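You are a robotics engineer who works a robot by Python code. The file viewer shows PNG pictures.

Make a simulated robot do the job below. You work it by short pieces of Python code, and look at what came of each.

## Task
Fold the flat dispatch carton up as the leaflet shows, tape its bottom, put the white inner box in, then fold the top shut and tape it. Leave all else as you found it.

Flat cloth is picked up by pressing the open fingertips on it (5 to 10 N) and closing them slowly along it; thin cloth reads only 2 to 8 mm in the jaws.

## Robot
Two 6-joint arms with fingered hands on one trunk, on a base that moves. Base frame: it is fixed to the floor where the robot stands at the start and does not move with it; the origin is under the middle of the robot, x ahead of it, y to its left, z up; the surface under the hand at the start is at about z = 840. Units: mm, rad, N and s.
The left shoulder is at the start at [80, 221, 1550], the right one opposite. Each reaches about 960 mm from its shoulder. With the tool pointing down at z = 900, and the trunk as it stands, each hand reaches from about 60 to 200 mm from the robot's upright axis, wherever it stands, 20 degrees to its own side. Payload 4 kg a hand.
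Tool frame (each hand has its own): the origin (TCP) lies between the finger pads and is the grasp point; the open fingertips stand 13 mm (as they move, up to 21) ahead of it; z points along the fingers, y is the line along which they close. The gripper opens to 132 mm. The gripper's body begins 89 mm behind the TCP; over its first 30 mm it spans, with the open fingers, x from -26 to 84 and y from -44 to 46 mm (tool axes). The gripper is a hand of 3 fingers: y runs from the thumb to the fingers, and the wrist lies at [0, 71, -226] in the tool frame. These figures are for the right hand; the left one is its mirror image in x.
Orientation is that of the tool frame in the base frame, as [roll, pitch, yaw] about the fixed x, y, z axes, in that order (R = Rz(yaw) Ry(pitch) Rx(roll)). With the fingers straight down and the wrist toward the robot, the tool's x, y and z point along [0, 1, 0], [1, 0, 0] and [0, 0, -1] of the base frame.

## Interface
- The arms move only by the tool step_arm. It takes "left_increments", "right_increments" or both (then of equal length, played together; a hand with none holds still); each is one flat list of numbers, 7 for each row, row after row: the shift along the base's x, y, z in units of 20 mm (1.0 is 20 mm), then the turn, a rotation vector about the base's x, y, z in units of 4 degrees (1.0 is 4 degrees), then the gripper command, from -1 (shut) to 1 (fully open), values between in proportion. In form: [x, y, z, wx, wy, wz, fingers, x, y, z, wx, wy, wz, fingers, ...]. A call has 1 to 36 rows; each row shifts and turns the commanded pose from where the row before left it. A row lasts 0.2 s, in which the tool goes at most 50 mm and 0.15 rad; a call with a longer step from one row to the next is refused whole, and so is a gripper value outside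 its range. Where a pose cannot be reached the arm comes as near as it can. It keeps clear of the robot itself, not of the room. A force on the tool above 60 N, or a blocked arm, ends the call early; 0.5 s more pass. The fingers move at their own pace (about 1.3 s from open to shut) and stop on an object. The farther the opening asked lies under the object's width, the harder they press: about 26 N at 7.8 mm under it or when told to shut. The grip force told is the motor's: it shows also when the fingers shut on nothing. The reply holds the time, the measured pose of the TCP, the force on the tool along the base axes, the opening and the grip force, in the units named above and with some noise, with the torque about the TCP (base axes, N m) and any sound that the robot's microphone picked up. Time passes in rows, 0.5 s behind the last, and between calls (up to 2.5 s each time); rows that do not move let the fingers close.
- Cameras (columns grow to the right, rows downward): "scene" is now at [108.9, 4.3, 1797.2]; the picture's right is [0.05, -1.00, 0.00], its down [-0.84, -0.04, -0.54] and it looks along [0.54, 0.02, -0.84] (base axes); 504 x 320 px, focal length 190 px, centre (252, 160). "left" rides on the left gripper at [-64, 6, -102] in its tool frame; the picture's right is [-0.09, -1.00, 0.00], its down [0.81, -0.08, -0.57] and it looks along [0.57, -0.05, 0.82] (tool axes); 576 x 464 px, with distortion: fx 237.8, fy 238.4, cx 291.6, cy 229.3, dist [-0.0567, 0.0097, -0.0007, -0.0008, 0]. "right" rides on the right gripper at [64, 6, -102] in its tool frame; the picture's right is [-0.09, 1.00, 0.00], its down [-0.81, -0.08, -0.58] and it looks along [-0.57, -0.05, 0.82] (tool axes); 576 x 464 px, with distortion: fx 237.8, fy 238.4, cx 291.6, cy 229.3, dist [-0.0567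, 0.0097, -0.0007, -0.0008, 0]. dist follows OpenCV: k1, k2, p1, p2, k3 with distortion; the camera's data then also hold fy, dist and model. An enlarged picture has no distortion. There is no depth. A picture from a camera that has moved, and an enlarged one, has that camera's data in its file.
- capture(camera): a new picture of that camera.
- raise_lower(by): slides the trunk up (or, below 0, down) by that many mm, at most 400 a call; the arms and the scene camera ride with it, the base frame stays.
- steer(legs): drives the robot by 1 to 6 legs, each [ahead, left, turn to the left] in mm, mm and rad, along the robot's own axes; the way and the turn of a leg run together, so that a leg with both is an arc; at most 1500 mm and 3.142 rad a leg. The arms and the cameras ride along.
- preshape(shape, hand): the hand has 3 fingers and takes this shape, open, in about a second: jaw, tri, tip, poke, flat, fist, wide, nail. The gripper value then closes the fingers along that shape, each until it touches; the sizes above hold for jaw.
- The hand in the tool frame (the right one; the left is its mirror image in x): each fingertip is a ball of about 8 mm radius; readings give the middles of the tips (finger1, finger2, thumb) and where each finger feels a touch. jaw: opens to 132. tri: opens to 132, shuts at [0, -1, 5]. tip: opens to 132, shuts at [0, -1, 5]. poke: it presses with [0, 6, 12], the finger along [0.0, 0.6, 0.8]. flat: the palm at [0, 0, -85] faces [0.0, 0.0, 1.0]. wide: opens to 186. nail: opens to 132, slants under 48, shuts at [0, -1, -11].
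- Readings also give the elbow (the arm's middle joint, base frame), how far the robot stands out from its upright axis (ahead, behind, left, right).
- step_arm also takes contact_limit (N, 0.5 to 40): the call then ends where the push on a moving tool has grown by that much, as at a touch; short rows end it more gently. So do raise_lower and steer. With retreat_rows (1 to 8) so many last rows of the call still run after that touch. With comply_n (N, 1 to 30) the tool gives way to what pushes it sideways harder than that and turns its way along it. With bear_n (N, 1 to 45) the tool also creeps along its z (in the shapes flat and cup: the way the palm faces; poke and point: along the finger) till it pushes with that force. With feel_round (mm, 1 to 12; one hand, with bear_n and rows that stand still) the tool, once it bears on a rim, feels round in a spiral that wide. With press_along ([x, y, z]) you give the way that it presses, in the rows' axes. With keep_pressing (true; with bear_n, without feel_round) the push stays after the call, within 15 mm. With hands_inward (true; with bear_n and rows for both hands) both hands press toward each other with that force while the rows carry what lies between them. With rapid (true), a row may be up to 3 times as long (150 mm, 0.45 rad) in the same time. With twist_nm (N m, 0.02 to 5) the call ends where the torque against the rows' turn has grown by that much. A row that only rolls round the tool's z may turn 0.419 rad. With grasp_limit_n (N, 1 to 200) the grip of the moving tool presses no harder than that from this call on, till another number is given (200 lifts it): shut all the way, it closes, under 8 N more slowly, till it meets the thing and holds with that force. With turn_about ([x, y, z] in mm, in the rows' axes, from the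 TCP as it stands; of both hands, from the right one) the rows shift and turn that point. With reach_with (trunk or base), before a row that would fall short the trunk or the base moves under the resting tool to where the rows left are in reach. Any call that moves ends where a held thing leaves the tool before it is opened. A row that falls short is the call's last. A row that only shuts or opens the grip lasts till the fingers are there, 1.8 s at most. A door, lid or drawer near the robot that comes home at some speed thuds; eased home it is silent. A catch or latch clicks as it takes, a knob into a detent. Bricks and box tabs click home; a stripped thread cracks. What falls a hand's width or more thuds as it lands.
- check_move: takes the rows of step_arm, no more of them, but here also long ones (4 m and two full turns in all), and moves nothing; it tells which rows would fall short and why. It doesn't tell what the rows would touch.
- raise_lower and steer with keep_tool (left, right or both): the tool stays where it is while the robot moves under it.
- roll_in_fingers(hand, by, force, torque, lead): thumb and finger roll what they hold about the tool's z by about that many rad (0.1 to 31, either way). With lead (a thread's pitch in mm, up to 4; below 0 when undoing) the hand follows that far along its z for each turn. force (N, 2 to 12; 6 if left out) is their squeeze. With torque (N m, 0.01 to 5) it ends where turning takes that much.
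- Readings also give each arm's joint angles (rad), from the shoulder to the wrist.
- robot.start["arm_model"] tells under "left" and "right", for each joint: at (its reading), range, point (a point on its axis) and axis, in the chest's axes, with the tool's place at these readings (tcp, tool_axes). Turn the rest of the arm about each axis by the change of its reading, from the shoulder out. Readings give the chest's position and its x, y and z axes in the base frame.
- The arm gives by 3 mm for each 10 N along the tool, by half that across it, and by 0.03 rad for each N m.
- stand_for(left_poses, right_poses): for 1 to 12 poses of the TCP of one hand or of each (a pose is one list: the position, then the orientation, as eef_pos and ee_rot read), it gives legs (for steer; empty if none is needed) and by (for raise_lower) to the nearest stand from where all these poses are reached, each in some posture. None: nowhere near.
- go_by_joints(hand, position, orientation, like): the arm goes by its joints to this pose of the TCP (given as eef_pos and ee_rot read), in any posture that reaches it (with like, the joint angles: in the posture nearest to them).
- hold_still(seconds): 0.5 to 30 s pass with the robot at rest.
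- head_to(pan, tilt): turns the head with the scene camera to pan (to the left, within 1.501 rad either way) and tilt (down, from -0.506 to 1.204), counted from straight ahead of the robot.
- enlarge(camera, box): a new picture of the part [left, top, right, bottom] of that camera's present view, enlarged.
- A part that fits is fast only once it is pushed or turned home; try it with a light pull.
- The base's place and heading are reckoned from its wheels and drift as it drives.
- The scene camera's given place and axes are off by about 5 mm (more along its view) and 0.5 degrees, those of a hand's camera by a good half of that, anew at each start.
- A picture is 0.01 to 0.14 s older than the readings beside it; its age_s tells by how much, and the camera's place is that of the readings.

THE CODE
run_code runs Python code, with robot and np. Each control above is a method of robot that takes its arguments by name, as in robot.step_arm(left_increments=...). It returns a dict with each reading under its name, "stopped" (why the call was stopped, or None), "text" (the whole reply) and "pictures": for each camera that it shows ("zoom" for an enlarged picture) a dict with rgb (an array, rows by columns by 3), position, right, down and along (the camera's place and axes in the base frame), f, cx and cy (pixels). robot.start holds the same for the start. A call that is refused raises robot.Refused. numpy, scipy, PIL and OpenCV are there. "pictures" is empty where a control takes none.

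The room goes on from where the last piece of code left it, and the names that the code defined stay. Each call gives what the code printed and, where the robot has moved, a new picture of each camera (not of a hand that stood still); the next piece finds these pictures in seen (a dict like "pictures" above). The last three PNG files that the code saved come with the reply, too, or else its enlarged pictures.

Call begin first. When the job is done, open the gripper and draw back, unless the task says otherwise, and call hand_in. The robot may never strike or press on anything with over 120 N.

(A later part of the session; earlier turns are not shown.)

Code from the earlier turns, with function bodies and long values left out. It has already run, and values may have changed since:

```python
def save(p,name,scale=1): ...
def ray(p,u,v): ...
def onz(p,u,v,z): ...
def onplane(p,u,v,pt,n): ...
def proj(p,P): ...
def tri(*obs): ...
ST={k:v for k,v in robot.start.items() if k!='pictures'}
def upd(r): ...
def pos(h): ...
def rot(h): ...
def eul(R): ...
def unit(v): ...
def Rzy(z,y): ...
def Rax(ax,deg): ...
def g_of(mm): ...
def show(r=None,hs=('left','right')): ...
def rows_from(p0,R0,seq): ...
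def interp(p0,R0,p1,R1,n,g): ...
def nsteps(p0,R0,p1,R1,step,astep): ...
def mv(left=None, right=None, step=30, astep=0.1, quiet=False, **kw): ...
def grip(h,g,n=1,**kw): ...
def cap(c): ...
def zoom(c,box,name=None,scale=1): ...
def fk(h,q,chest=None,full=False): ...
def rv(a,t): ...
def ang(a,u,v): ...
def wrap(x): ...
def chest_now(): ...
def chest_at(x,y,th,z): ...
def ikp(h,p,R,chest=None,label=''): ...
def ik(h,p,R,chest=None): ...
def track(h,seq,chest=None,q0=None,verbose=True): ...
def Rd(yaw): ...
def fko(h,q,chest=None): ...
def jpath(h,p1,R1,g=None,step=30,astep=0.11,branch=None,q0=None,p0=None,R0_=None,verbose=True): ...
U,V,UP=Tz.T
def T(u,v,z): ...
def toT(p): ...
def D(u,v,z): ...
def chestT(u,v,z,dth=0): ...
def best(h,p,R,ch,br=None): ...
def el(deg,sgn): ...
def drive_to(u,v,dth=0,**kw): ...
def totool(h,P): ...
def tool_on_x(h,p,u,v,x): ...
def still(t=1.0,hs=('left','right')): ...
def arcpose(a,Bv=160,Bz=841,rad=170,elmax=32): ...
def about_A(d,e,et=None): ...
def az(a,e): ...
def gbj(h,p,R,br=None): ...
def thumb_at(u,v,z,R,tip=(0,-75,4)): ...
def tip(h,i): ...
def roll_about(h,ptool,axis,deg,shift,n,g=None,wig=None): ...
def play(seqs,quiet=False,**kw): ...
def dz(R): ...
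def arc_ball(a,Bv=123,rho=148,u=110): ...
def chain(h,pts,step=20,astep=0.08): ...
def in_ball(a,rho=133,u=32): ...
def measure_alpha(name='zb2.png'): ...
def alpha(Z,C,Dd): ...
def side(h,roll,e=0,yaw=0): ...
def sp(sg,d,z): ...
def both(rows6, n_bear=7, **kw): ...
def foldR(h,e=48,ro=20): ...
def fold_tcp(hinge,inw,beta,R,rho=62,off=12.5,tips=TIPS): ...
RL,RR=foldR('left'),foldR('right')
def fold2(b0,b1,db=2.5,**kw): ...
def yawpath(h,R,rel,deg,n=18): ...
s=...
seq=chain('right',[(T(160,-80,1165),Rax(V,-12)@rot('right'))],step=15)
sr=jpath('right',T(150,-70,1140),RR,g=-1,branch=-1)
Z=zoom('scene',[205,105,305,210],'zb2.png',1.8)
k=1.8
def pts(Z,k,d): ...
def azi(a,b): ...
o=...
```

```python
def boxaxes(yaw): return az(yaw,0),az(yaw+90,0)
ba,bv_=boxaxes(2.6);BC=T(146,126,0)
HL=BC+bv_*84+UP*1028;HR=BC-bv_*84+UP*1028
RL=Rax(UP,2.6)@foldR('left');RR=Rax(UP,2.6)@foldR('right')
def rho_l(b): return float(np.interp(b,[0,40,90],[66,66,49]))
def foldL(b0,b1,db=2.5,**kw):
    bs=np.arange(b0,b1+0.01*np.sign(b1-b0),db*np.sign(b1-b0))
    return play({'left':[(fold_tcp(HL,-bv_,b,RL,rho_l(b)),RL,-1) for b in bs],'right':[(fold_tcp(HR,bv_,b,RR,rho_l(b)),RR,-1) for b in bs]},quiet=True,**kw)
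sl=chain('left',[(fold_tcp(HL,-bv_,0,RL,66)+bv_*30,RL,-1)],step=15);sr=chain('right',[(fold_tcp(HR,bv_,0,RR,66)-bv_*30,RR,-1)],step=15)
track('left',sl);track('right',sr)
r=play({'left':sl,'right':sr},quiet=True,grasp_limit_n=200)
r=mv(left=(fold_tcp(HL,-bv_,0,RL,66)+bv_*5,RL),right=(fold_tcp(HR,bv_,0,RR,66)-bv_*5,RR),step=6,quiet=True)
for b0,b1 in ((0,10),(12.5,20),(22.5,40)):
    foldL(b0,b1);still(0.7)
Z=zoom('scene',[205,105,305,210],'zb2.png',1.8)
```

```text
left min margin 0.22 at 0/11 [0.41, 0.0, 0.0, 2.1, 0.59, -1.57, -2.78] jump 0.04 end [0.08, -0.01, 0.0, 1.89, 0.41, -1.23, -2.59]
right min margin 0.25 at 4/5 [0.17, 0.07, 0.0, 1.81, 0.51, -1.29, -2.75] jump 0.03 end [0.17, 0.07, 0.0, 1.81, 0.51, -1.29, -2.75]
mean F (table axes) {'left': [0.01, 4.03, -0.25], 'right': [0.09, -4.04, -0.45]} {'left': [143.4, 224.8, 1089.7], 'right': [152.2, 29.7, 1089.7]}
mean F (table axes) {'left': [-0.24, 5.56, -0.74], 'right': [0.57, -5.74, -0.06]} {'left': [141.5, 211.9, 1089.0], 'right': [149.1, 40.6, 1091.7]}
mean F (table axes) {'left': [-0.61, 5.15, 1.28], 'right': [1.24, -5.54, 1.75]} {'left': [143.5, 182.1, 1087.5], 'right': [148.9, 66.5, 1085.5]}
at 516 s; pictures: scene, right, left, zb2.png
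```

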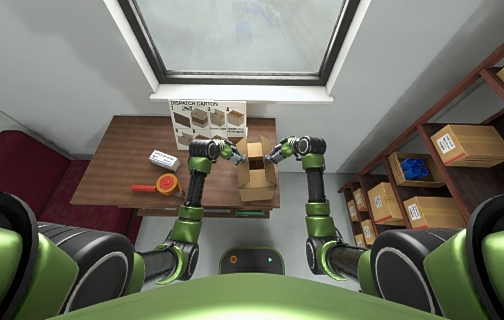

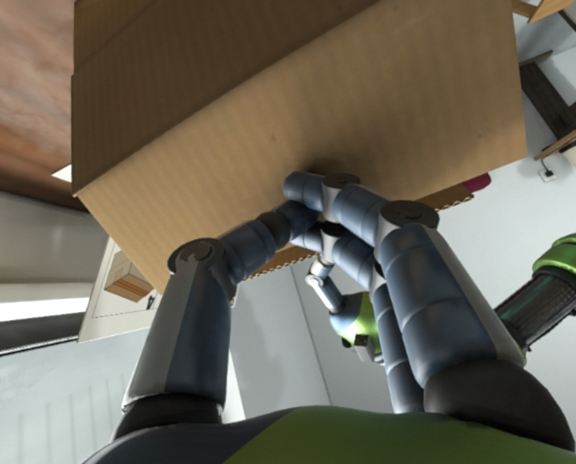

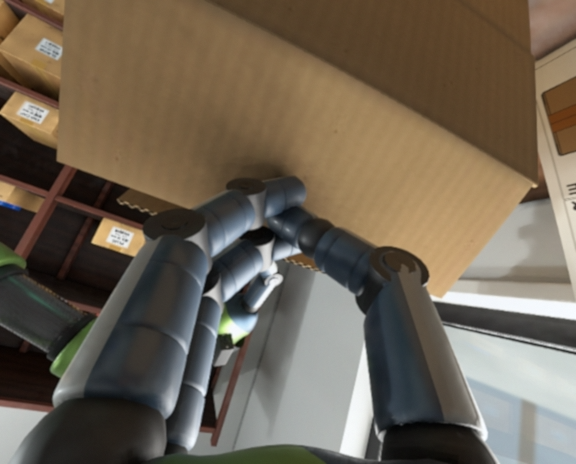

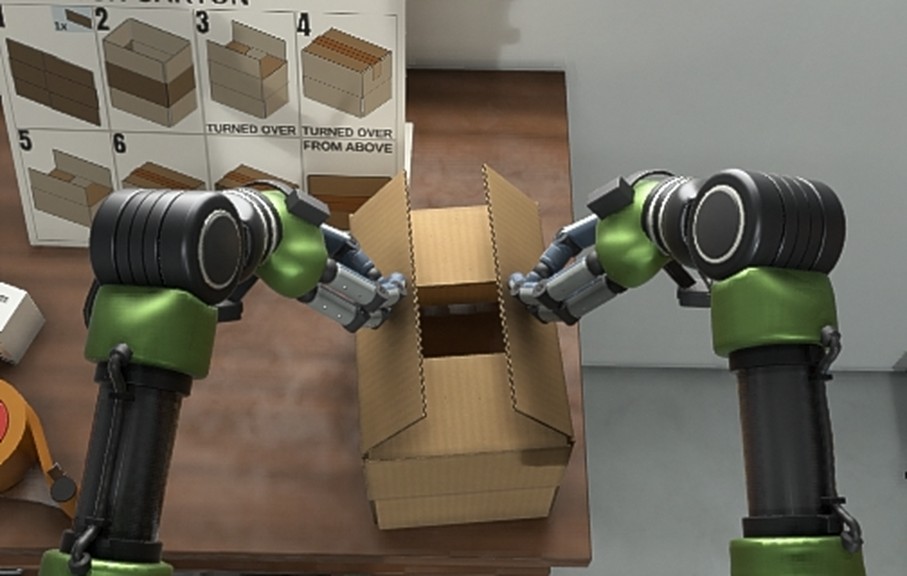

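```python
for b0,b1 in ((42.5,65),(67.5,82.5),(85,90)):
    r=foldL(b0,b1,contact_limit=10);still(0.7)
    if r['stopped']:break
Z=zoom('scene',[205,105,305,210],'zb.png',1.8)
if not r['stopped']:
    r=foldL(91,95,db=1);still(1)
    Z=zoom('scene',[205,105,305,210],'zb2.png',1.8)
```

```text
mean F (table axes) {'left': [-1.89, 5.0, 4.4], 'right': [-0.37, -5.42, 3.81]} {'left': [145.6, 161.7, 1073.2], 'right': [147.6, 93.0, 1074.2]}
mean F (table axes) {'left': [1.18, 2.26, 5.27], 'right': [0.06, -2.78, 5.3]} {'left': [145.0, 154.2, 1058.4], 'right': [147.7, 98.9, 1057.6]}
mean F (table axes) {'left': [1.38, -1.48, 5.08], 'right': [0.27, 2.05, 5.15]} {'left': [144.4, 154.4, 1049.8], 'right': [147.6, 97.2, 1049.2]}
mean F (table axes) {'left': [0.59, -0.21, 6.06], 'right': [0.62, 0.13, 8.63]} {'left': [144.0, 156.1, 1046.9], 'right': [147.4, 97.0, 1048.0]}
at 526 s; pictures: scene, right, left, zb.png, zb2.png
```

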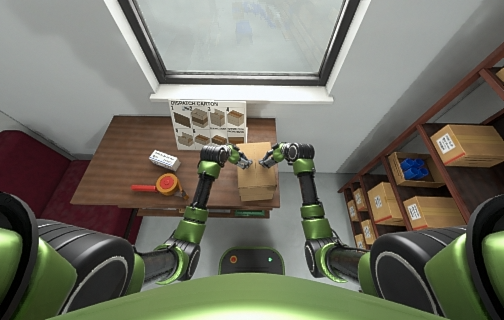

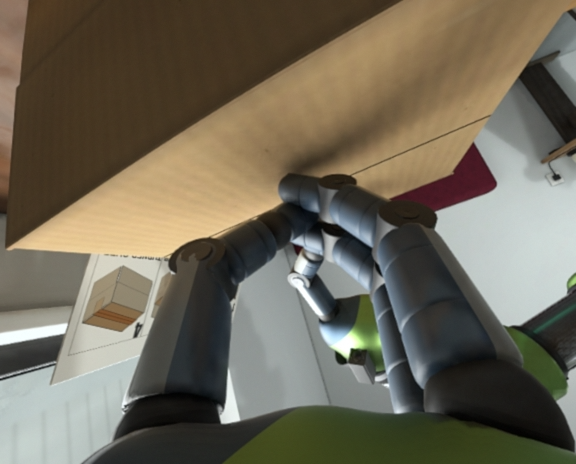

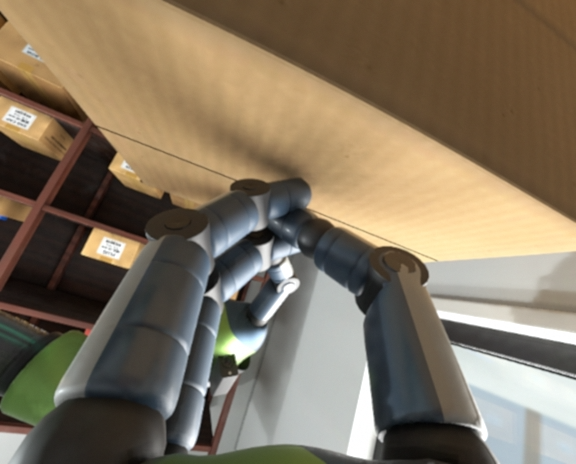

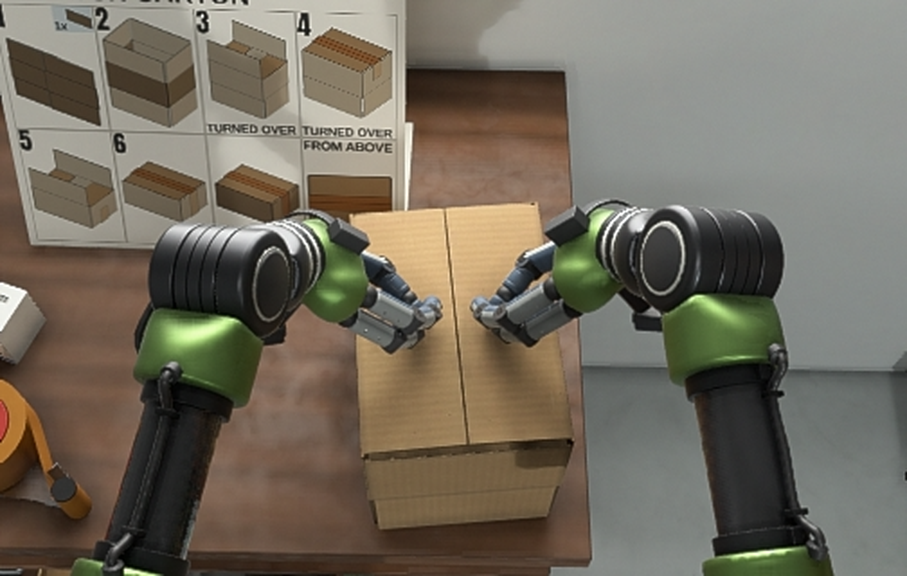

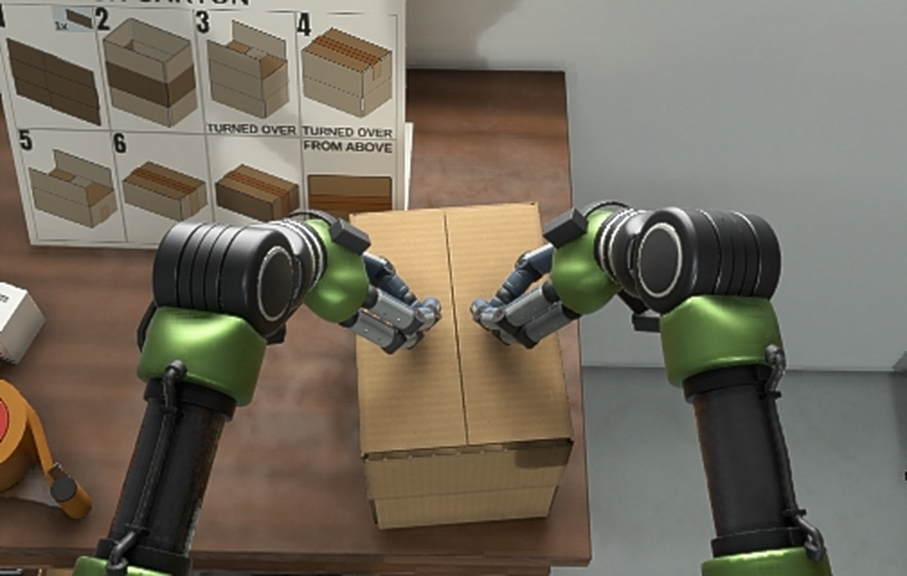

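```python
o=pts(Z,1.8,dict(NL=((362,453),1032),NR=((572,438),1032),FL=((350,214),1032),FR=((537,202),1032),sN=((468,445),1032),sF=((444,209),1032)))
print(azi(o['sN'],o['sF']),azi(o['NR'],o['NL'])-90,azi(o['FR'],o['FL'])-90,(o['sN']+o['sF'])/2,np.linalg.norm(o['sN']-o['sF']),np.linalg.norm(o['NL']-o['NR']))
still(10);still(4);still(1)
foldL(92,58,db=3);still(1)
r=mv(left=(pos('left')+D(0,90,70),),right=(pos('right')+D(0,-90,70),),step=15,quiet=True)
Z=zoom('scene',[205,105,305,210],'zb2.png',1.8)
```

```text
NL [  28.7  201.9 1032. ]
NR [  41.8   31.2 1032. ]
FL [ 262.6  221.5 1032. ]
FR [ 276.3   48.7 1032. ]
sN [  35.6  116.  1032. ]
sF [ 268.3  135.  1032. ]
4.650327002319529 4.405261502063226 4.505622489649767 [ 152.   125.5 1032. ] 233.43054199647824 171.15231651227987
mean F (table axes) {'left': [0.44, -0.19, 5.81], 'right': [0.32, -0.02, 8.5]} {'left': [144.0, 156.1, 1046.9], 'right': [147.4, 97.0, 1048.0]}
mean F (table axes) {'left': [0.33, -0.17, 5.9], 'right': [0.24, 0.13, 8.39]} {'left': [144.0, 156.1, 1046.9], 'right': [147.4, 97.1, 1048.0]}
mean F (table axes) {'left': [0.24, -0.42, 5.78], 'right': [0.32, 0.16, 8.48]} {'left': [144.0, 156.1, 1046.9], 'right': [147.4, 97.1, 1048.0]}
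mean F (table axes) {'left': [-0.0, 0.08, 0.05], 'right': [0.03, -0.3, -0.13]} {'left': [143.4, 162.6, 1072.4], 'right': [147.6, 85.7, 1072.4]}
at 547 s; pictures: scene, right, left, zb2.png
```

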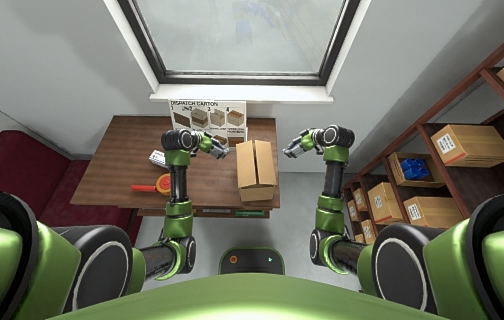

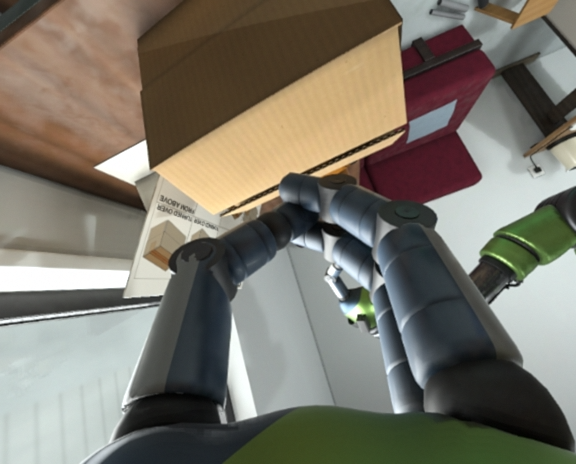

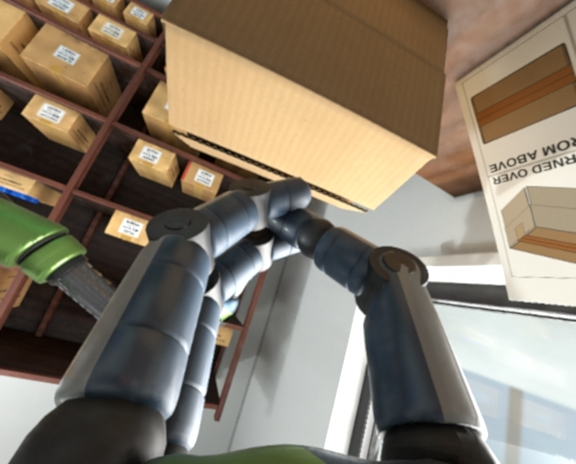

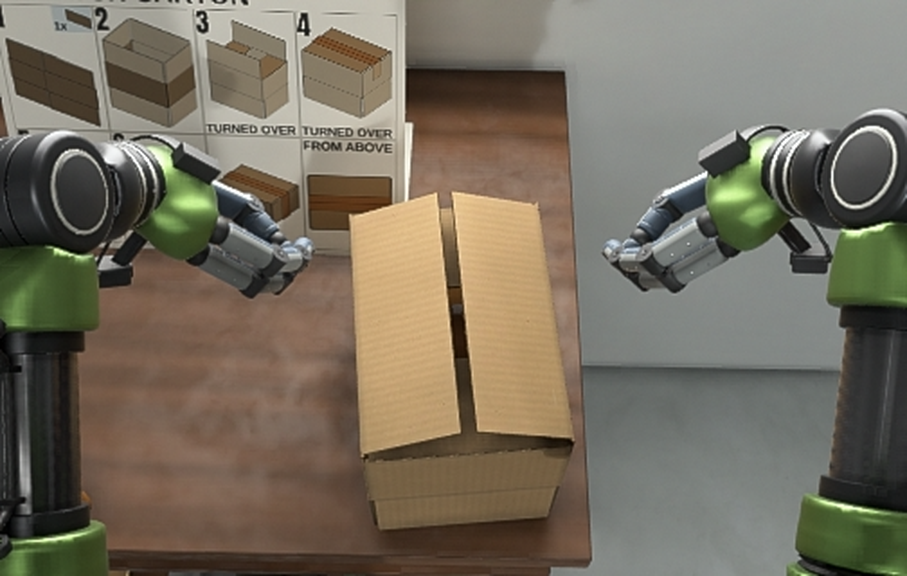

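```python
GH,GB=192.,38.
def gunpose(roller,phi,yaw=4.5,GH_=None,GB_=None):
    a,l=boxaxes(yaw);f=np.radians(phi)
    h=-a*np.cos(f)+UP*np.sin(f);b=a*np.sin(f)+UP*np.cos(f)
    return np.array(roller)+h*(GH_ or GH)+b*(GB_ or GB),Rzy(l,-b)
def tape_poses(top,cu=152,cv=125.5,yaw=4.5):
    a,l=boxaxes(yaw);c=T(cu,cv,0)
    return [gunpose(c+a*s_+UP*(top+dz_),ph,yaw) for s_,dz_,ph in ((140,-50,88),(133,12,95),(0,12,95),(-120,12,60),(-135,-50,35),(-140,-50,70))]
def holdpose(top,cu=152,cv=125.5,yaw=4.5,ta=-60,s_=-40,roll=-12):
    R=Rzy(az(ta,5),-az(ta+90,0));R=R@Rax([0,0,1],roll)
    a,l=boxaxes(yaw);return T(cu,cv,top+9)+a*s_-l*15-R@np.array([0,-75,4.]),R
for top in (1032,948):
  print('top',top)
  res=[]
  for bu in (-330,-400,-470,-540):
    for bv in (60,130,200):
      for zc in (1400,1480,1580):
        ch=chestT(bu,bv,zc)
        m=[best('right',p,R,ch,1)[0] for p,R in tape_poses(top)]
        res.append((round(min(m),2),bu,bv,zc,np.round(m,2).tolist()))
  res.sort(reverse=True)
  for x in res[:6]:print(x)
res=[]
for bu in (-330,-400,-470):
  for bv in (500,600,700,800,900):
    for dth in (0,):
      for zc in (1350,1450,1550):
        ch=chestT(bu,bv,zc,dth);m=[]
        for a_ in (0,30,60,90):
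            Rr_=Rax(U,a_) if a_ else np.eye(3)
            m.append(best('right',T(46,488,840)+Rr_@D(38,192,31)+UP*(30 if a_>60 else 0),Rr_@Rzy(-UP,-U),ch,1)[0])
        res.append((round(min(m),2),bu,bv,zc,np.round(m,2).tolist()))
res.sort(reverse=True)
for x in res[:8]:print(x)
```

```text
top 1032
(0.46, -330, 60, 1580, [1.01, 1.16, 0.85, 0.46, 0.55, 0.61])
(0.42, -400, 60, 1580, [0.42, 0.71, 1.08, 0.58, 0.69, 0.73])
(0.39, -400, 130, 1580, [0.48, 0.75, 1.01, 0.57, 0.39, 0.72])
(0.34, -470, 200, 1400, [0.69, 0.72, 0.81, 0.34, 0.47, 0.44])
(0.3, -400, 130, 1480, [1.0, 1.02, 0.85, 0.3, 0.54, 0.43])
(0.3, -400, 60, 1480, [0.98, 1.05, 0.87, 0.3, 0.56, 0.43])
top 948
(0.53, -400, 60, 1480, [0.57, 0.79, 1.04, 0.53, 0.69, 0.68])
(0.45, -330, 60, 1580, [0.45, 0.82, 1.11, 0.65, 0.54, 0.72])
(0.42, -400, 130, 1480, [0.62, 0.82, 1.0, 0.53, 0.42, 0.67])
(0.41, -330, 60, 1480, [1.07, 1.11, 0.81, 0.41, 0.53, 0.56])
(0.31, -400, 130, 1400, [0.99, 1.03, 0.86, 0.31, 0.53, 0.44])
(0.31, -400, 60, 1400, [0.96, 1.05, 0.87, 0.31, 0.57, 0.44])
(0.13, -470, 700, 1550, [0.13, 0.13, 0.86, 0.57])
(0.11, -400, 700, 1550, [0.17, 0.11, 0.83, 0.49])
(0.08, -330, 700, 1550, [0.23, 0.08, 0.75, 0.37])
(0.05, -330, 800, 1550, [0.05, 0.35, 0.5, 0.21])
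(0.05, -470, 700, 1450, [0.05, 0.06, 0.75, 0.58])
(0.04, -400, 700, 1450, [0.09, 0.04, 0.63, 0.49])
(0.02, -330, 700, 1450, [0.16, 0.02, 0.46, 0.37])
(0.02, -400, 700, 1350, [0.06, 0.02, 0.42, 0.48])
at 547 s; pictures: none, as the robot has not moved
```

```python
res=[]
for tl in (0,10,20,30):
 best_t=[]
 for bu in (-330,-400,-470):
  for bv in (700,760,820,880,940):
      for zc in (1400,1500,1580):
        ch=chestT(bu,bv,zc);m=[];qs=[]
        for a_ in (0,15,30,45,60,90):
            Rr_=Rax(U,a_) if a_ else np.eye(3)
            s_=best('right',T(46,488,840)+Rr_@D(38,192,31)+UP*(30 if a_>60 else 0),Rax(U,a_+tl+1e-6)@Rzy(-UP,-U),ch,1);m.append(s_[0]);qs.append(s_[1][4])
        if np.abs(np.diff(qs)).max()<2: best_t.append((round(min(m),2),tl,bu,bv,zc,np.round(m,2).tolist(),np.round(qs,1).tolist()))
 best_t.sort(reverse=True)
 for x in best_t[:3]:print(x)
 print([x for x in best_t if x[3]<=820][:2])
S=cap('scene')
for uv in ((100,215),(150,212),(120,240),(165,225)): print(uv,toT(onz(S,*uv,0)),toT(onz(S,*uv,430)))
```

```text
(-0.16, 0, -330, 940, 1500, [-0.16, 0.22, 0.49, 0.36, 0.23, 0.07], [-3.0, -2.6, -2.4, -2.1, -2.0, -1.7])
(-0.18, 0, -330, 940, 1400, [-0.18, 0.18, 0.35, 0.21, 0.13, 0.05], [-3.0, -2.7, -2.4, -2.1, -1.9, -1.6])
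(-0.2, 0, -400, 940, 1400, [-0.2, 0.13, 0.43, 0.32, 0.25, 0.16], [-3.1, -2.7, -2.4, -2.2, -1.9, -1.6])
[]
(0.06, 10, -330, 940, 1400, [0.06, 0.37, 0.32, 0.21, 0.14, 0.06], [-2.8, -2.5, -2.2, -2.0, -1.8, -1.5])
(0.02, 10, -400, 940, 1400, [0.02, 0.32, 0.42, 0.32, 0.26, 0.15], [-2.8, -2.5, -2.3, -2.0, -1.8, -1.5])
(-0.05, 10, -330, 880, 1500, [-0.05, 0.33, 0.6, 0.42, 0.28, 0.09], [-2.9, -2.5, -2.3, -2.0, -1.8, -1.5])
[(-0.19, 10, -470, 820, 1500, [-0.19, 0.17, 0.5, 0.72, 0.6, 0.31], [-3.1, -2.7, -2.4, -2.1, -1.8, -1.5]), (-0.21, 10, -400, 820, 1500, [-0.21, 0.18, 0.52, 0.64, 0.5, 0.27], [-3.1, -2.7, -2.3, -2.1, -1.8, -1.5])]
(0.14, 20, -330, 880, 1400, [0.15, 0.42, 0.41, 0.29, 0.22, 0.14], [-2.7, -2.4, -2.1, -1.9, -1.7, -1.3])
(0.13, 20, -400, 940, 1400, [0.22, 0.5, 0.41, 0.32, 0.26, 0.13], [-2.6, -2.4, -2.1, -1.9, -1.7, -1.4])
(0.12, 20, -400, 880, 1400, [0.12, 0.43, 0.5, 0.41, 0.34, 0.23], [-2.7, -2.4, -2.2, -1.9, -1.7, -1.3])
[(0.07, 20, -330, 820, 1500, [0.07, 0.45, 0.69, 0.51, 0.35, 0.15], [-2.8, -2.4, -2.1, -1.9, -1.7, -1.4]), (0.06, 20, -400, 820, 1500, [0.06, 0.42, 0.71, 0.61, 0.48, 0.23], [-2.8, -2.4, -2.2, -1.9, -1.7, -1.4])]
(0.25, 30, -330, 820, 1400, [0.25, 0.46, 0.53, 0.41, 0.33, 0.25], [-2.6, -2.3, -2.0, -1.8, -1.6, -1.2])
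(0.24, 30, -400, 880, 1400, [0.33, 0.61, 0.5, 0.42, 0.35, 0.24], [-2.5, -2.3, -2.0, -1.8, -1.6, -1.2])
(0.24, 30, -470, 880, 1400, [0.31, 0.59, 0.6, 0.52, 0.45, 0.24], [-2.5, -2.3, -2.0, -1.8, -1.6, -1.2])
[(0.25, 30, -330, 820, 1400, [0.25, 0.46, 0.53, 0.41, 0.33, 0.25], [-2.6, -2.3, -2.0, -1.8, -1.6, -1.2]), (0.23, 30, -400, 820, 1400, [0.23, 0.54, 0.62, 0.52, 0.45, 0.34], [-2.6, -2.3, -2.0, -1.8, -1.6, -1.2])]
(100, 215) [ 156.7 1585.     0. ] [  53.6 1244.2  430. ]
(150, 212) [ 185.5 1117.6    0. ] [ 75.5 887.1 430. ]
(120, 240) [ -63.4 1318.7    0. ] [-114.6 1040.7  430. ]
(165, 225) [ 65.8 946.6   0. ] [-15.9 756.4 430. ]
at 547 s; pictures: none, as the robot has not moved
```

```python
res=[]
for bu,bv,dth in [(bu,bv,dth) for bu in (-350,-400) for bv in (200,260,320,380,440) for dth in (20,40,60)]:
      for zc in (1400,1500,1580):
        ch=chestT(bu,bv,zc,dth);m=[];qs=[]
        for a_ in (0,15,30,45,60,75,90):
            Rr_=Rax(U,a_+1e-6)
            s_=best('right',T(46,488,840)+Rr_@D(38,192,31)+UP*(30 if a_>60 else 0),Rr_@Rzy(-UP,-U),ch,-1);m.append(s_[0]);qs.append(s_[1][[0,4,5,6]])
        qs=np.array(qs)
        if np.abs(np.diff(qs,axis=0)).max()<1.2: res.append((round(min(m),2),bu,bv,dth,zc,np.round(m,2).tolist(),np.round(qs[0],1).tolist(),np.round(qs[-1],1).tolist()))
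res.sort(reverse=True)
for x in res[:12]:print(x)
print(ST['stands out'])
```

```text
(0.4, -350, 260, 20, 1400, [0.63, 0.68, 0.75, 0.68, 0.52, 0.4, 0.46], [-0.9, -0.7, -1.3, -1.8], [-0.3, 0.9, -0.3, -2.4])
(0.39, -400, 200, 40, 1400, [0.67, 0.67, 0.74, 0.66, 0.51, 0.39, 0.46], [-0.5, -0.7, -1.3, -1.8], [0.1, 0.9, -0.3, -2.5])
(0.32, -400, 260, 20, 1400, [0.32, 0.75, 0.81, 0.77, 0.61, 0.5, 0.46], [-0.8, -0.7, -1.1, -1.7], [-0.2, 1.0, -0.4, -2.5])
(0.31, -350, 200, 40, 1400, [0.61, 0.6, 0.68, 0.59, 0.43, 0.31, 0.38], [-0.6, -0.7, -1.4, -1.8], [-0.1, 0.6, -0.2, -2.2])
(0.26, -400, 320, 20, 1400, [0.68, 0.69, 0.77, 0.61, 0.49, 0.41, 0.26], [-0.8, -0.6, -1.3, -1.9], [0.0, 1.2, -0.6, -2.7])
(0.25, -350, 320, 20, 1400, [0.6, 0.62, 0.72, 0.52, 0.39, 0.31, 0.25], [-0.9, -0.7, -1.4, -1.9], [-0.1, 1.2, -0.5, -2.8])
(0.23, -400, 260, 40, 1400, [0.59, 0.61, 0.71, 0.51, 0.38, 0.3, 0.23], [-0.5, -0.7, -1.4, -1.9], [0.3, 1.2, -0.5, -2.8])
(0.19, -350, 260, 40, 1400, [0.51, 0.55, 0.66, 0.43, 0.31, 0.22, 0.19], [-0.6, -0.7, -1.5, -1.9], [0.2, 1.3, -0.4, -2.8])
(0.15, -400, 380, 20, 1400, [0.61, 0.65, 0.67, 0.48, 0.39, 0.35, 0.15], [-0.7, -0.6, -1.4, -2.1], [0.2, 1.4, -0.8, -2.8])
(0.14, -400, 200, 60, 1400, [0.53, 0.57, 0.64, 0.42, 0.31, 0.23, 0.14], [-0.2, -0.7, -1.5, -1.9], [0.7, 1.3, -0.5, -2.9])
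(0.1, -350, 380, 20, 1400, [0.54, 0.59, 0.58, 0.39, 0.3, 0.25, 0.1], [-0.8, -0.6, -1.5, -2.0], [0.2, 1.4, -0.7, -2.9])
(0.1, -400, 440, 20, 1400, [0.58, 0.64, 0.53, 0.38, 0.33, 0.32, 0.1], [-0.7, -0.6, -1.4, -2.1], [0.5, 1.4, -1.0, -2.9])
[583.0, 290.0, 296.0, 337.0]
at 547 s; pictures: none, as the robot has not moved
```

```python
OBS={'table':((310,550,820),(310,555,20),0),'carton':((152,125.5,950),(124,88,110),4.5),'gun':((90,630,873),(75,160,35),0),'white':((250,655,873),(45,75,33),-15)}
def dbox(P,c,hf,yaw):
    Q=(P-np.array(c))@Rax([0,0,1],yaw+1e-9);d=np.abs(Q)-np.array(hf)
    return np.linalg.norm(np.maximum(d,0),axis=1)+np.minimum(d.max(1),0)
def dleaf(P):
    n=np.array([np.cos(np.radians(27)),0,-np.sin(np.radians(27))]);t=np.array([np.sin(np.radians(27)),0,np.cos(np.radians(27))])
    Q=P-np.array([345,385,840]);d=np.abs(np.stack([Q@n-60,Q[:,1],Q@t-150],1))-np.array([60,215,150])
    return np.linalg.norm(np.maximum(d,0),axis=1)+np.minimum(d.max(1),0)
def spheres(h,p,R,g,q,chest=None):
    sx=1 if h=='right' else -1;o=(g+1)*66;ty=o/2+8;ky=37+o*0.22
    L=[('tip',(12,ty,4),9),('tip',(-12,ty,4),9),('tip',(0,-ty,4),9),('kn',(12,ky,-43),12),('kn',(-12,ky,-43),12),('kn',(0,-ky,-43),14),('palm',(0,18,-108),31),('palm',(0,-18,-108),31),('cam',(64*sx,6,-108),22),('blk',(-38*sx,0,-118),18),('neck',(0,25,-165),38),('wrist',(0,71,-226),58)]
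    out=[(n,p+R@np.array(c,float),r_) for n,c,r_ in L]
    _,_,ps,ax=fk(h,q,chest,full=True)
    for t in (0.25,0.5,0.75): out.append(('fore',ps[3]+(ps[5]-ps[3])*t,50))
    out.append(('elbow',ps[3],65));out.append(('upper',(ps[1]+ps[3])/2,65))
    return out
def clear(h,seq,chest=None,q0=None,skip=(),thr=25):
    q=np.array(ST[h+'_joint angles']) if q0 is None else np.array(q0);w={}
    for i,(p,R,g) in enumerate(seq):
        s_=ik(h,p,R,chest)
        if not s_: print('unreachable',i);return
        q=min(s_,key=lambda x:np.abs(x[1]-q).sum())[1]
        S_=spheres(h,p,R,g,q,chest);P=np.array([toT(x[1]) for x in S_]);rr=np.array([x[2] for x in S_])
        for n in list(OBS)+['leaf']:
            if n in skip: continue
            d=(dleaf(P) if n=='leaf' else dbox(P,*OBS[n]))-rr
            for j in np.where(d<thr)[0]:
                key=(n,S_[j][0])
                if key not in w or d[j]<w[key][0]: w[key]=(round(float(d[j])),i)
    print(h,'clearance',w if w else 'ok')
sl=jpath('left',T(-70,470,1200),foldR('left',e=30,ro=35),g=-1,branch=-1);clear('left',sl)
r=play({'left':sl},quiet=True)
r=mv(right=(pos('right')+UP*40,),quiet=True)
r=drive_to(-380,240,30)
r=upd(robot.head_to(pan=0.25,tilt=1.0))
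```

```text
left n 12 margin -0.06 q1 [1.01, -0.04, 0.0, 2.16, 0.92, -2.07, -2.75] tcp range [ 491.3  -62.4 1145.1] [ 708.7  109.1 1200. ] tips range [ 425.8 -104.2 1112.4] [ 783.5  127.9 1235.2]
left clearance ok
!! ['left hand out of reach, approached as far as the arm can: row 12 (row 12: joint 5 at its end (1 is at the shoulder); short by 22.0 mm and 0.017 rad)']
left p [ 295.2  304.6 1195.3] z [0.49, -0.71, -0.51] y [-0.51, -0.71, 0.5] F [-0.7, 0.7, 0.3] T [-0.03, 0.02, 0.0] open 0.0 gf 26.1 q [0.95, -0.04, 0.0, 2.15, 0.89, -2.02, -2.74]
right p [ 721.2   32.1 1184. ] z [-0.41, 0.53, -0.75] y [-0.9, -0.36, 0.24] F [0.5, -0.9, -0.1] T [0.02, 0.02, 0.0] open 0.0 gf 26.0 q [0.15, 0.13, 0.0, 2.02, 0.48, -1.53, -2.6]
[201.2, -150.0, 0.6]
at 555 s; pictures: scene, right, left
```

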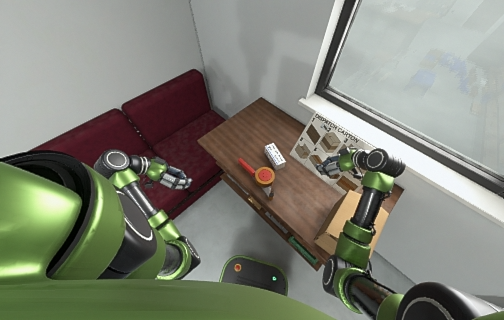

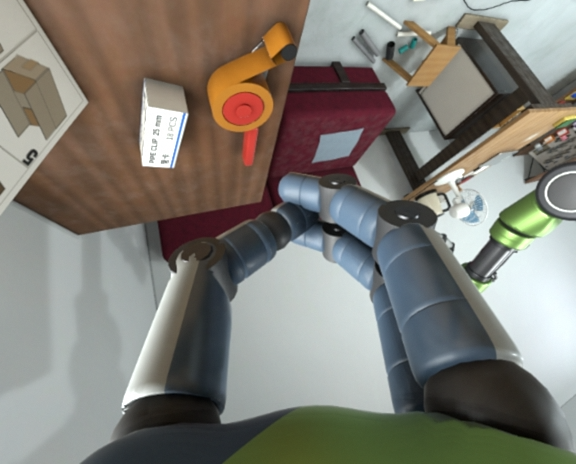

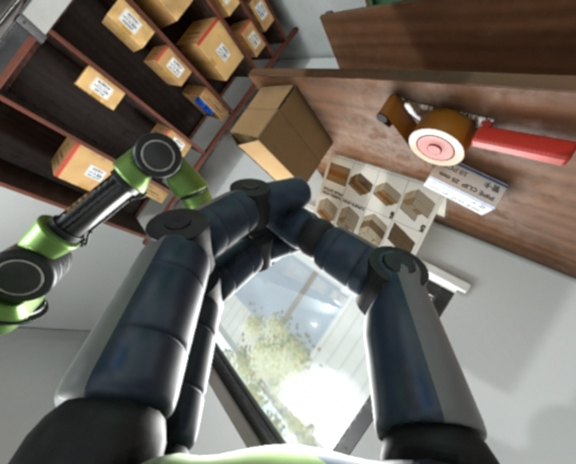

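```python
LA=seen['left'];RA=seen['right']
Rk=Rzy(-UP,-U)
sr=jpath('right',T(80,640,1160),Rk,g=g_of(70),branch=-1);clear('right',sr)
r=play({'right':sr},quiet=True)
upd(robot.raise_lower(by=-175))
show(None);print(ST['chest position'],toT(pos('left')),toT(pos('right')))
LB=cap('left');RB=cap('right')
u,v=proj(LB,T(84,720,870))[0];print(u,v)
ZG=zoom('scene',[225,135,305,205],'zg.png',1.8)
```

```text
right n 12 margin 0.39 q1 [-0.69, 0.66, 0.0, 1.26, -0.65, -1.62, -2.07] tcp range [ 625.9   53.2 1136.6] [ 724.3  291.5 1171.2] tips range [ 542.2   31.2 1101.1] [ 795.   298.9 1183.9]
right clearance ok
left p [ 294.9  305.8 1020.4] z [0.49, -0.71, -0.51] y [-0.51, -0.71, 0.49] F [-0.6, -0.5, 0.7] T [0.01, 0.02, 0.0] open 0.0 gf 25.7 q [0.95, -0.04, 0.0, 2.15, 0.88, -2.01, -2.75]
right p [625.6 289.3 982.9] z [-0.0, -0.0, -1.0] y [-1.0, -0.09, 0.0] F [0.3, 0.4, -0.1] T [0.0, 0.01, 0.03] open 70.0 gf 0.0 q [-0.69, 0.64, 0.0, 1.28, -0.65, -1.62, -2.06]
[204.2, -144.9, 1406.3] [-248.5  683.1 1020.4] [ 79.5 637.8 982.9]
463.3563905433746 236.05813673377804
at 560 s; pictures: scene, right, left, zg.png
```

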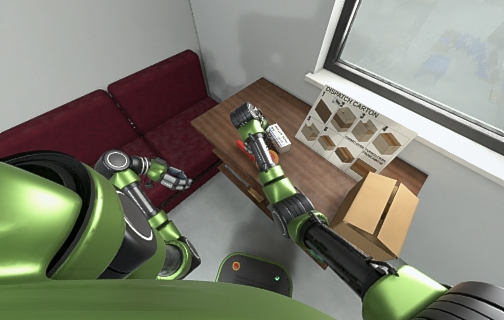

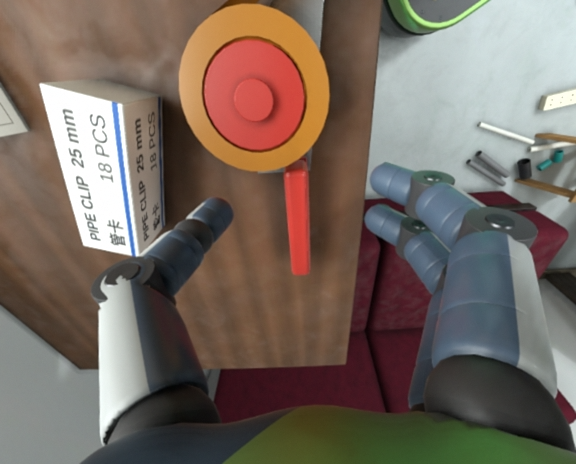

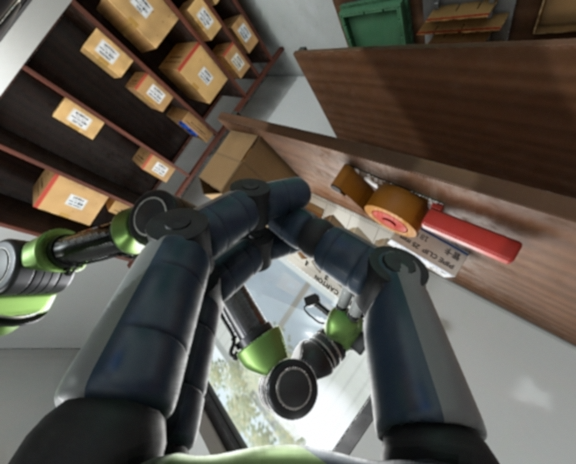

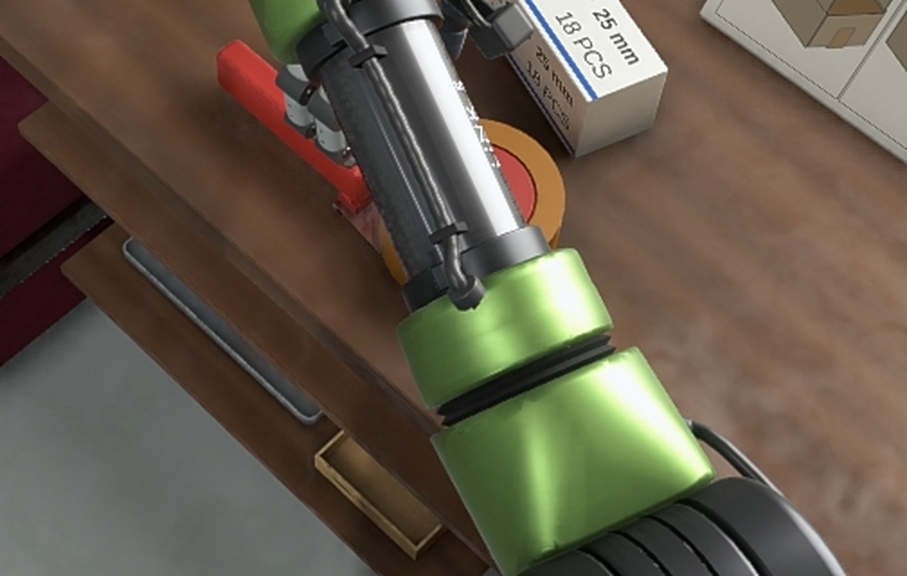

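```python
ZLs=zoom('left',[320,150,540,290],'zl.png',1.6)
ZR1=zoom('right',[240,130,360,290],'zr1.png',1.4)
r=mv(right=(T(80,500,1000),),step=20,quiet=True)
RC=cap('right');save(RC,'rc.png',1.6)
```

```text
at 563 s; pictures: scene, right, zl.png, zr1.png, rc.png
```

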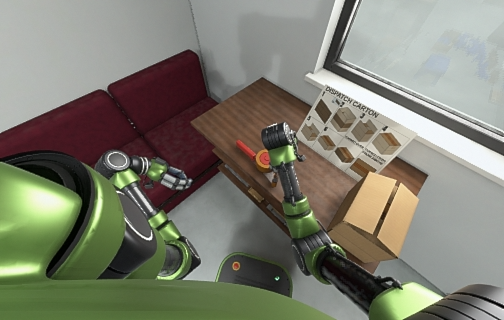

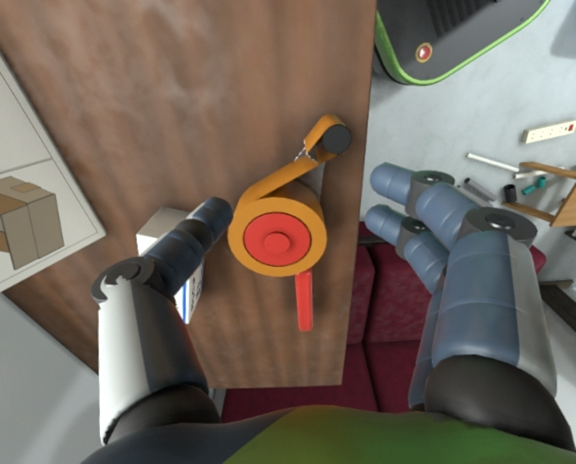

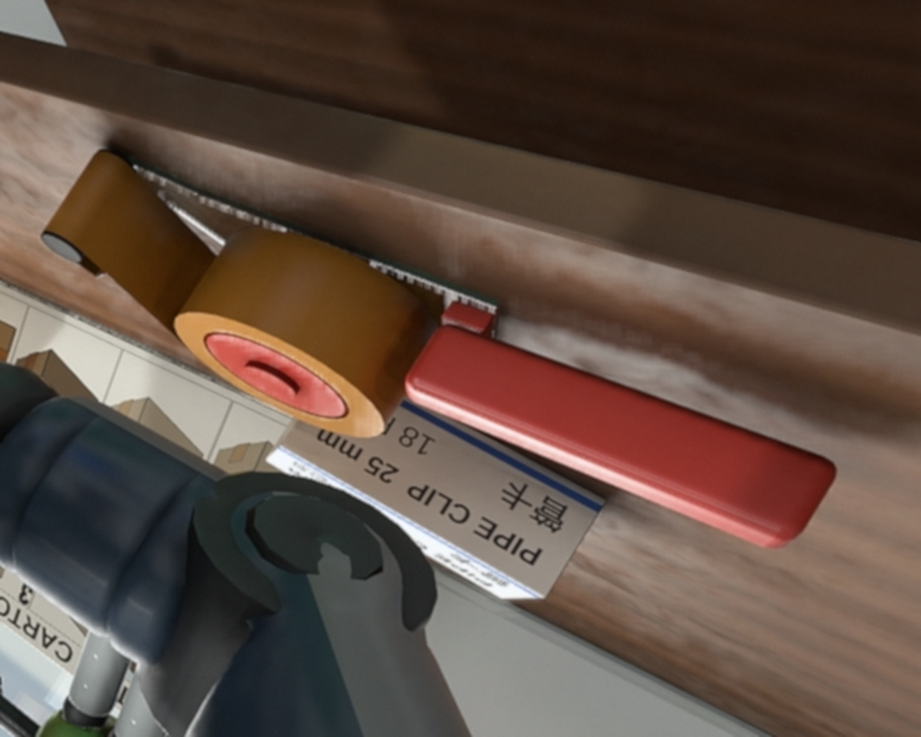

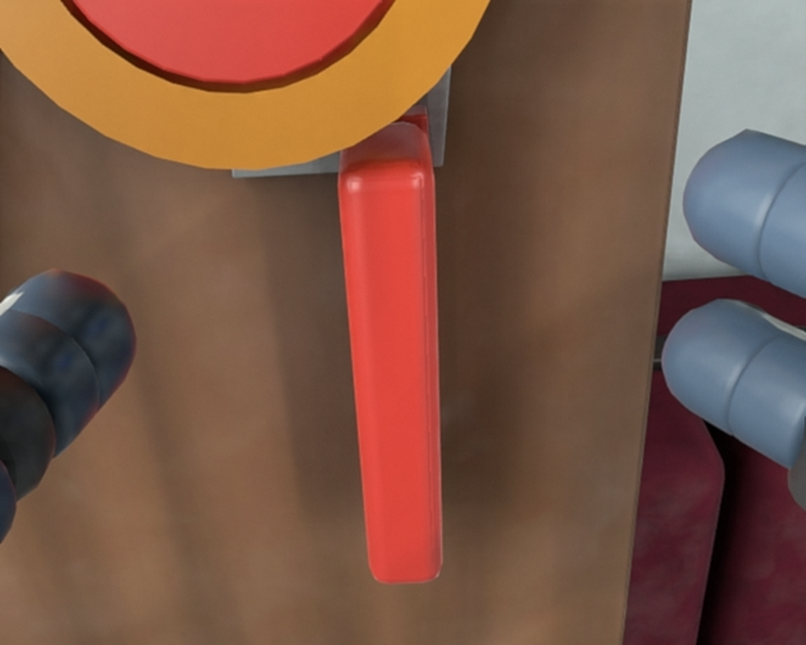

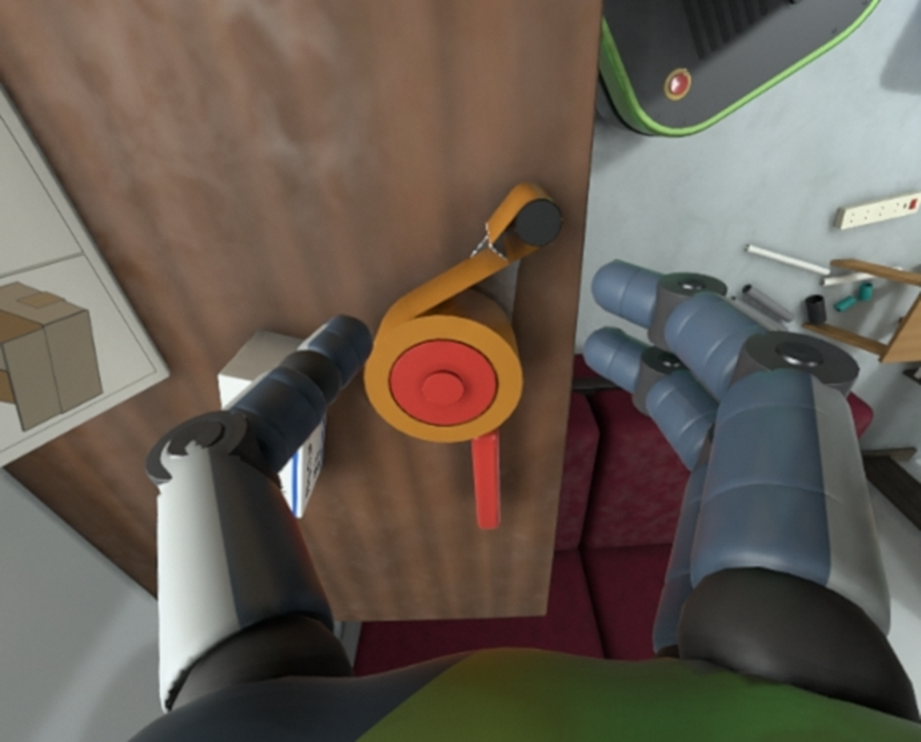

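```python
X,e=tri(s(ZR1,405,581,1.4),s(RC,488,527,1.6),s(ZLs,772,545,1.6));print('butt top',toT(X),e)
X,e=tri((RB,254,100),s(RC,443,388,1.6),s(ZLs,272,383,1.6));print('hub',toT(X),e)
X,e=tri(s(RC,538,222,1.6),s(ZLs,62,248,1.6));print('roller top',toT(X),e);print(toT(onz(RC,538/1.6,222/1.6,897)))
for n,uv in dict(a=(339,180),b=(435,178),c=(369,570),d=(442,568)).items(): print(n,toT(onz(ZR1,uv[0]/1.4,uv[1]/1.4,886)))
for n,uv in dict(topfront=(412,385),botfront=(442,325),topback=(785,535),botback=(835,465),rollerbot=(115,152)).items(): print(n,toT(onplane(ZLs,uv[0]/1.6,uv[1]/1.6,T(70 if n!='rollerbot' else 32,0,0),U)))
print('edge',toT(onz(RC,600/1.6,20/1.6,840)),toT(onz(RC,548/1.6,610/1.6,840)))
```

```text
Traceback (most recent call last):
  File "code108", line 2, in <module>
    X,e=tri(s(ZR1,405,581,1.4),s(RC,488,527,1.6),s(ZLs,772,545,1.6));print('butt top',toT(X),e)
            ~^^^^^^^^^^^^^^^^^
TypeError: 'list' object is not callable
at 563 s; pictures: none, as the robot has not moved
```

```python
def ob(p,u,v,k=1): return (p,u/k,v/k)
X,e=tri(ob(ZR1,405,581,1.4),ob(RC,488,527,1.6),ob(ZLs,772,545,1.6));print('butt top',toT(X),e)
X,e=tri((RB,254,100),ob(RC,443,388,1.6),ob(ZLs,272,383,1.6));print('hub',toT(X),e)
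X,e=tri(ob(RC,538,222,1.6),ob(ZLs,62,248,1.6));print('roller top',toT(X),e);print(toT(onz(RC,538/1.6,222/1.6,897)))
for n,uv in dict(a=(339,180),b=(435,178),c=(369,570),d=(442,568)).items(): print(n,toT(onz(ZR1,uv[0]/1.4,uv[1]/1.4,886)))
for n,uv in dict(topfront=(412,385),botfront=(442,325),topback=(785,535),botback=(835,465),rollerbot=(115,152)).items(): print(n,toT(onplane(ZLs,uv[0]/1.6,uv[1]/1.6,T(70 if n!='rollerbot' else 32,0,0),U)))
print('edge',toT(onz(RC,600/1.6,20/1.6,840)),toT(onz(RC,548/1.6,610/1.6,840)))
```

```text
butt top [ 83.8 784.5 881.6] [1.  0.8 1.4]
hub [104.3 595.7 893.1] [2.8 0.8 3.4]
roller top [ 41.2 491.8 891.8] [2.1 2.1]
[ 40.8 488.7 897. ]
a [ 88.  654.2 886. ]
b [ 67.  655.8 886. ]
c [ 92.9 773.5 886. ]
d [ 71.7 774.7 886. ]
topfront [ 70.  662.  881.7]
botfront [ 70.  659.1 852.4]
topback [ 70.  786.1 882.7]
botback [ 70.  787.5 853.6]
rollerbot [ 32.  495.  839.3]
edge [ -0.6 402.1 840. ] [   5.9 1091.5  840. ]
at 563 s; pictures: none, as the robot has not moved
```

```python
Rk=Rax(UP,-2.0)@Rzy(-UP,-U)
r=mv(right=(T(78.3,676,950),Rk,g_of(48)),step=20,quiet=True)
r=mv(right=(T(78.3,676,872.5),Rk),step=8,contact_limit=4)
print(toT(pos('right')))
r=grip('right',-1.0,grasp_limit_n=200)
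GRASP=(pos('right'),rot('right'));print(toT(GRASP[0]))
r=mv(right=(pos('right')+UP*8,),step=2)
r=still(1.5,('right',));print(ST['right_ft_torque'],ST['right_fingertips'],r.get('right_touch'))
ZLs2=zoom('left',[320,150,540,290],'zl.png',1.6)
```

```text
right p [622.2 328.4 871.9] z [0.0, 0.0, -1.0] y [-1.0, -0.05, -0.0] F [-0.9, -1.2, -0.5] T [-0.01, 0.01, -0.01] open 48.2 gf 0.0 q [-0.72, 0.77, 0.0, 0.72, -0.69, -1.31, -1.75]
right joints allow a turn about the tool's z of: [0.349, -1.047]
[ 79.5 677.  871.9]
right p [623.1 328.1 871.5] z [-0.0, 0.0, -1.0] y [-1.0, -0.05, 0.0] F [0.8, 0.2, -0.4] T [-0.01, 0.12, 0.01] open 20.1 gf 26.3 q [-0.71, 0.77, 0.0, 0.72, -0.69, -1.31, -1.75]
left_mean force: [-0.03, -0.07, 0.04] | right_mean force: [0.06, 0.13, 0.02] | right_touch: [[11.9, 9.1, 4.6], [-11.3, 8.5, 4.8], [-1.3, -13.1, 3.1]] | right joints allow a turn about the tool's z of: [0.349, -1.047]
[ 80.4 676.7 871.5]
right p [620.2 327.1 881. ] z [-0.0, 0.0, -1.0] y [-1.0, -0.05, 0.0] F [-0.3, 0.2, -3.0] T [0.06, 0.11, 0.04] open 20.0 gf 25.7 q [-0.72, 0.75, 0.0, 0.78, -0.68, -1.34, -1.78]
right_touch: [[11.2, 8.6, 5.4], [-11.6, 9.2, 4.7], [-0.4, -12.9, 3.6]] | right joints allow a turn about the tool's z of: [0.349, -1.047]
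mean F (table axes) {'right': [0.31, -0.15, -2.94]} {'right': [77.9, 676.0, 880.9]}
[0.08, 0.11, 0.02] [[12.4, 14.3, 5.1], [-12.0, 13.5, 3.8], [0.2, -18.9, 3.0]] [[11.4, 9.1, 4.8], [-11.4, 9.1, 5.1], [0.0, -13.5, 2.7]]
at 574 s; pictures: scene, right, zl.png
```

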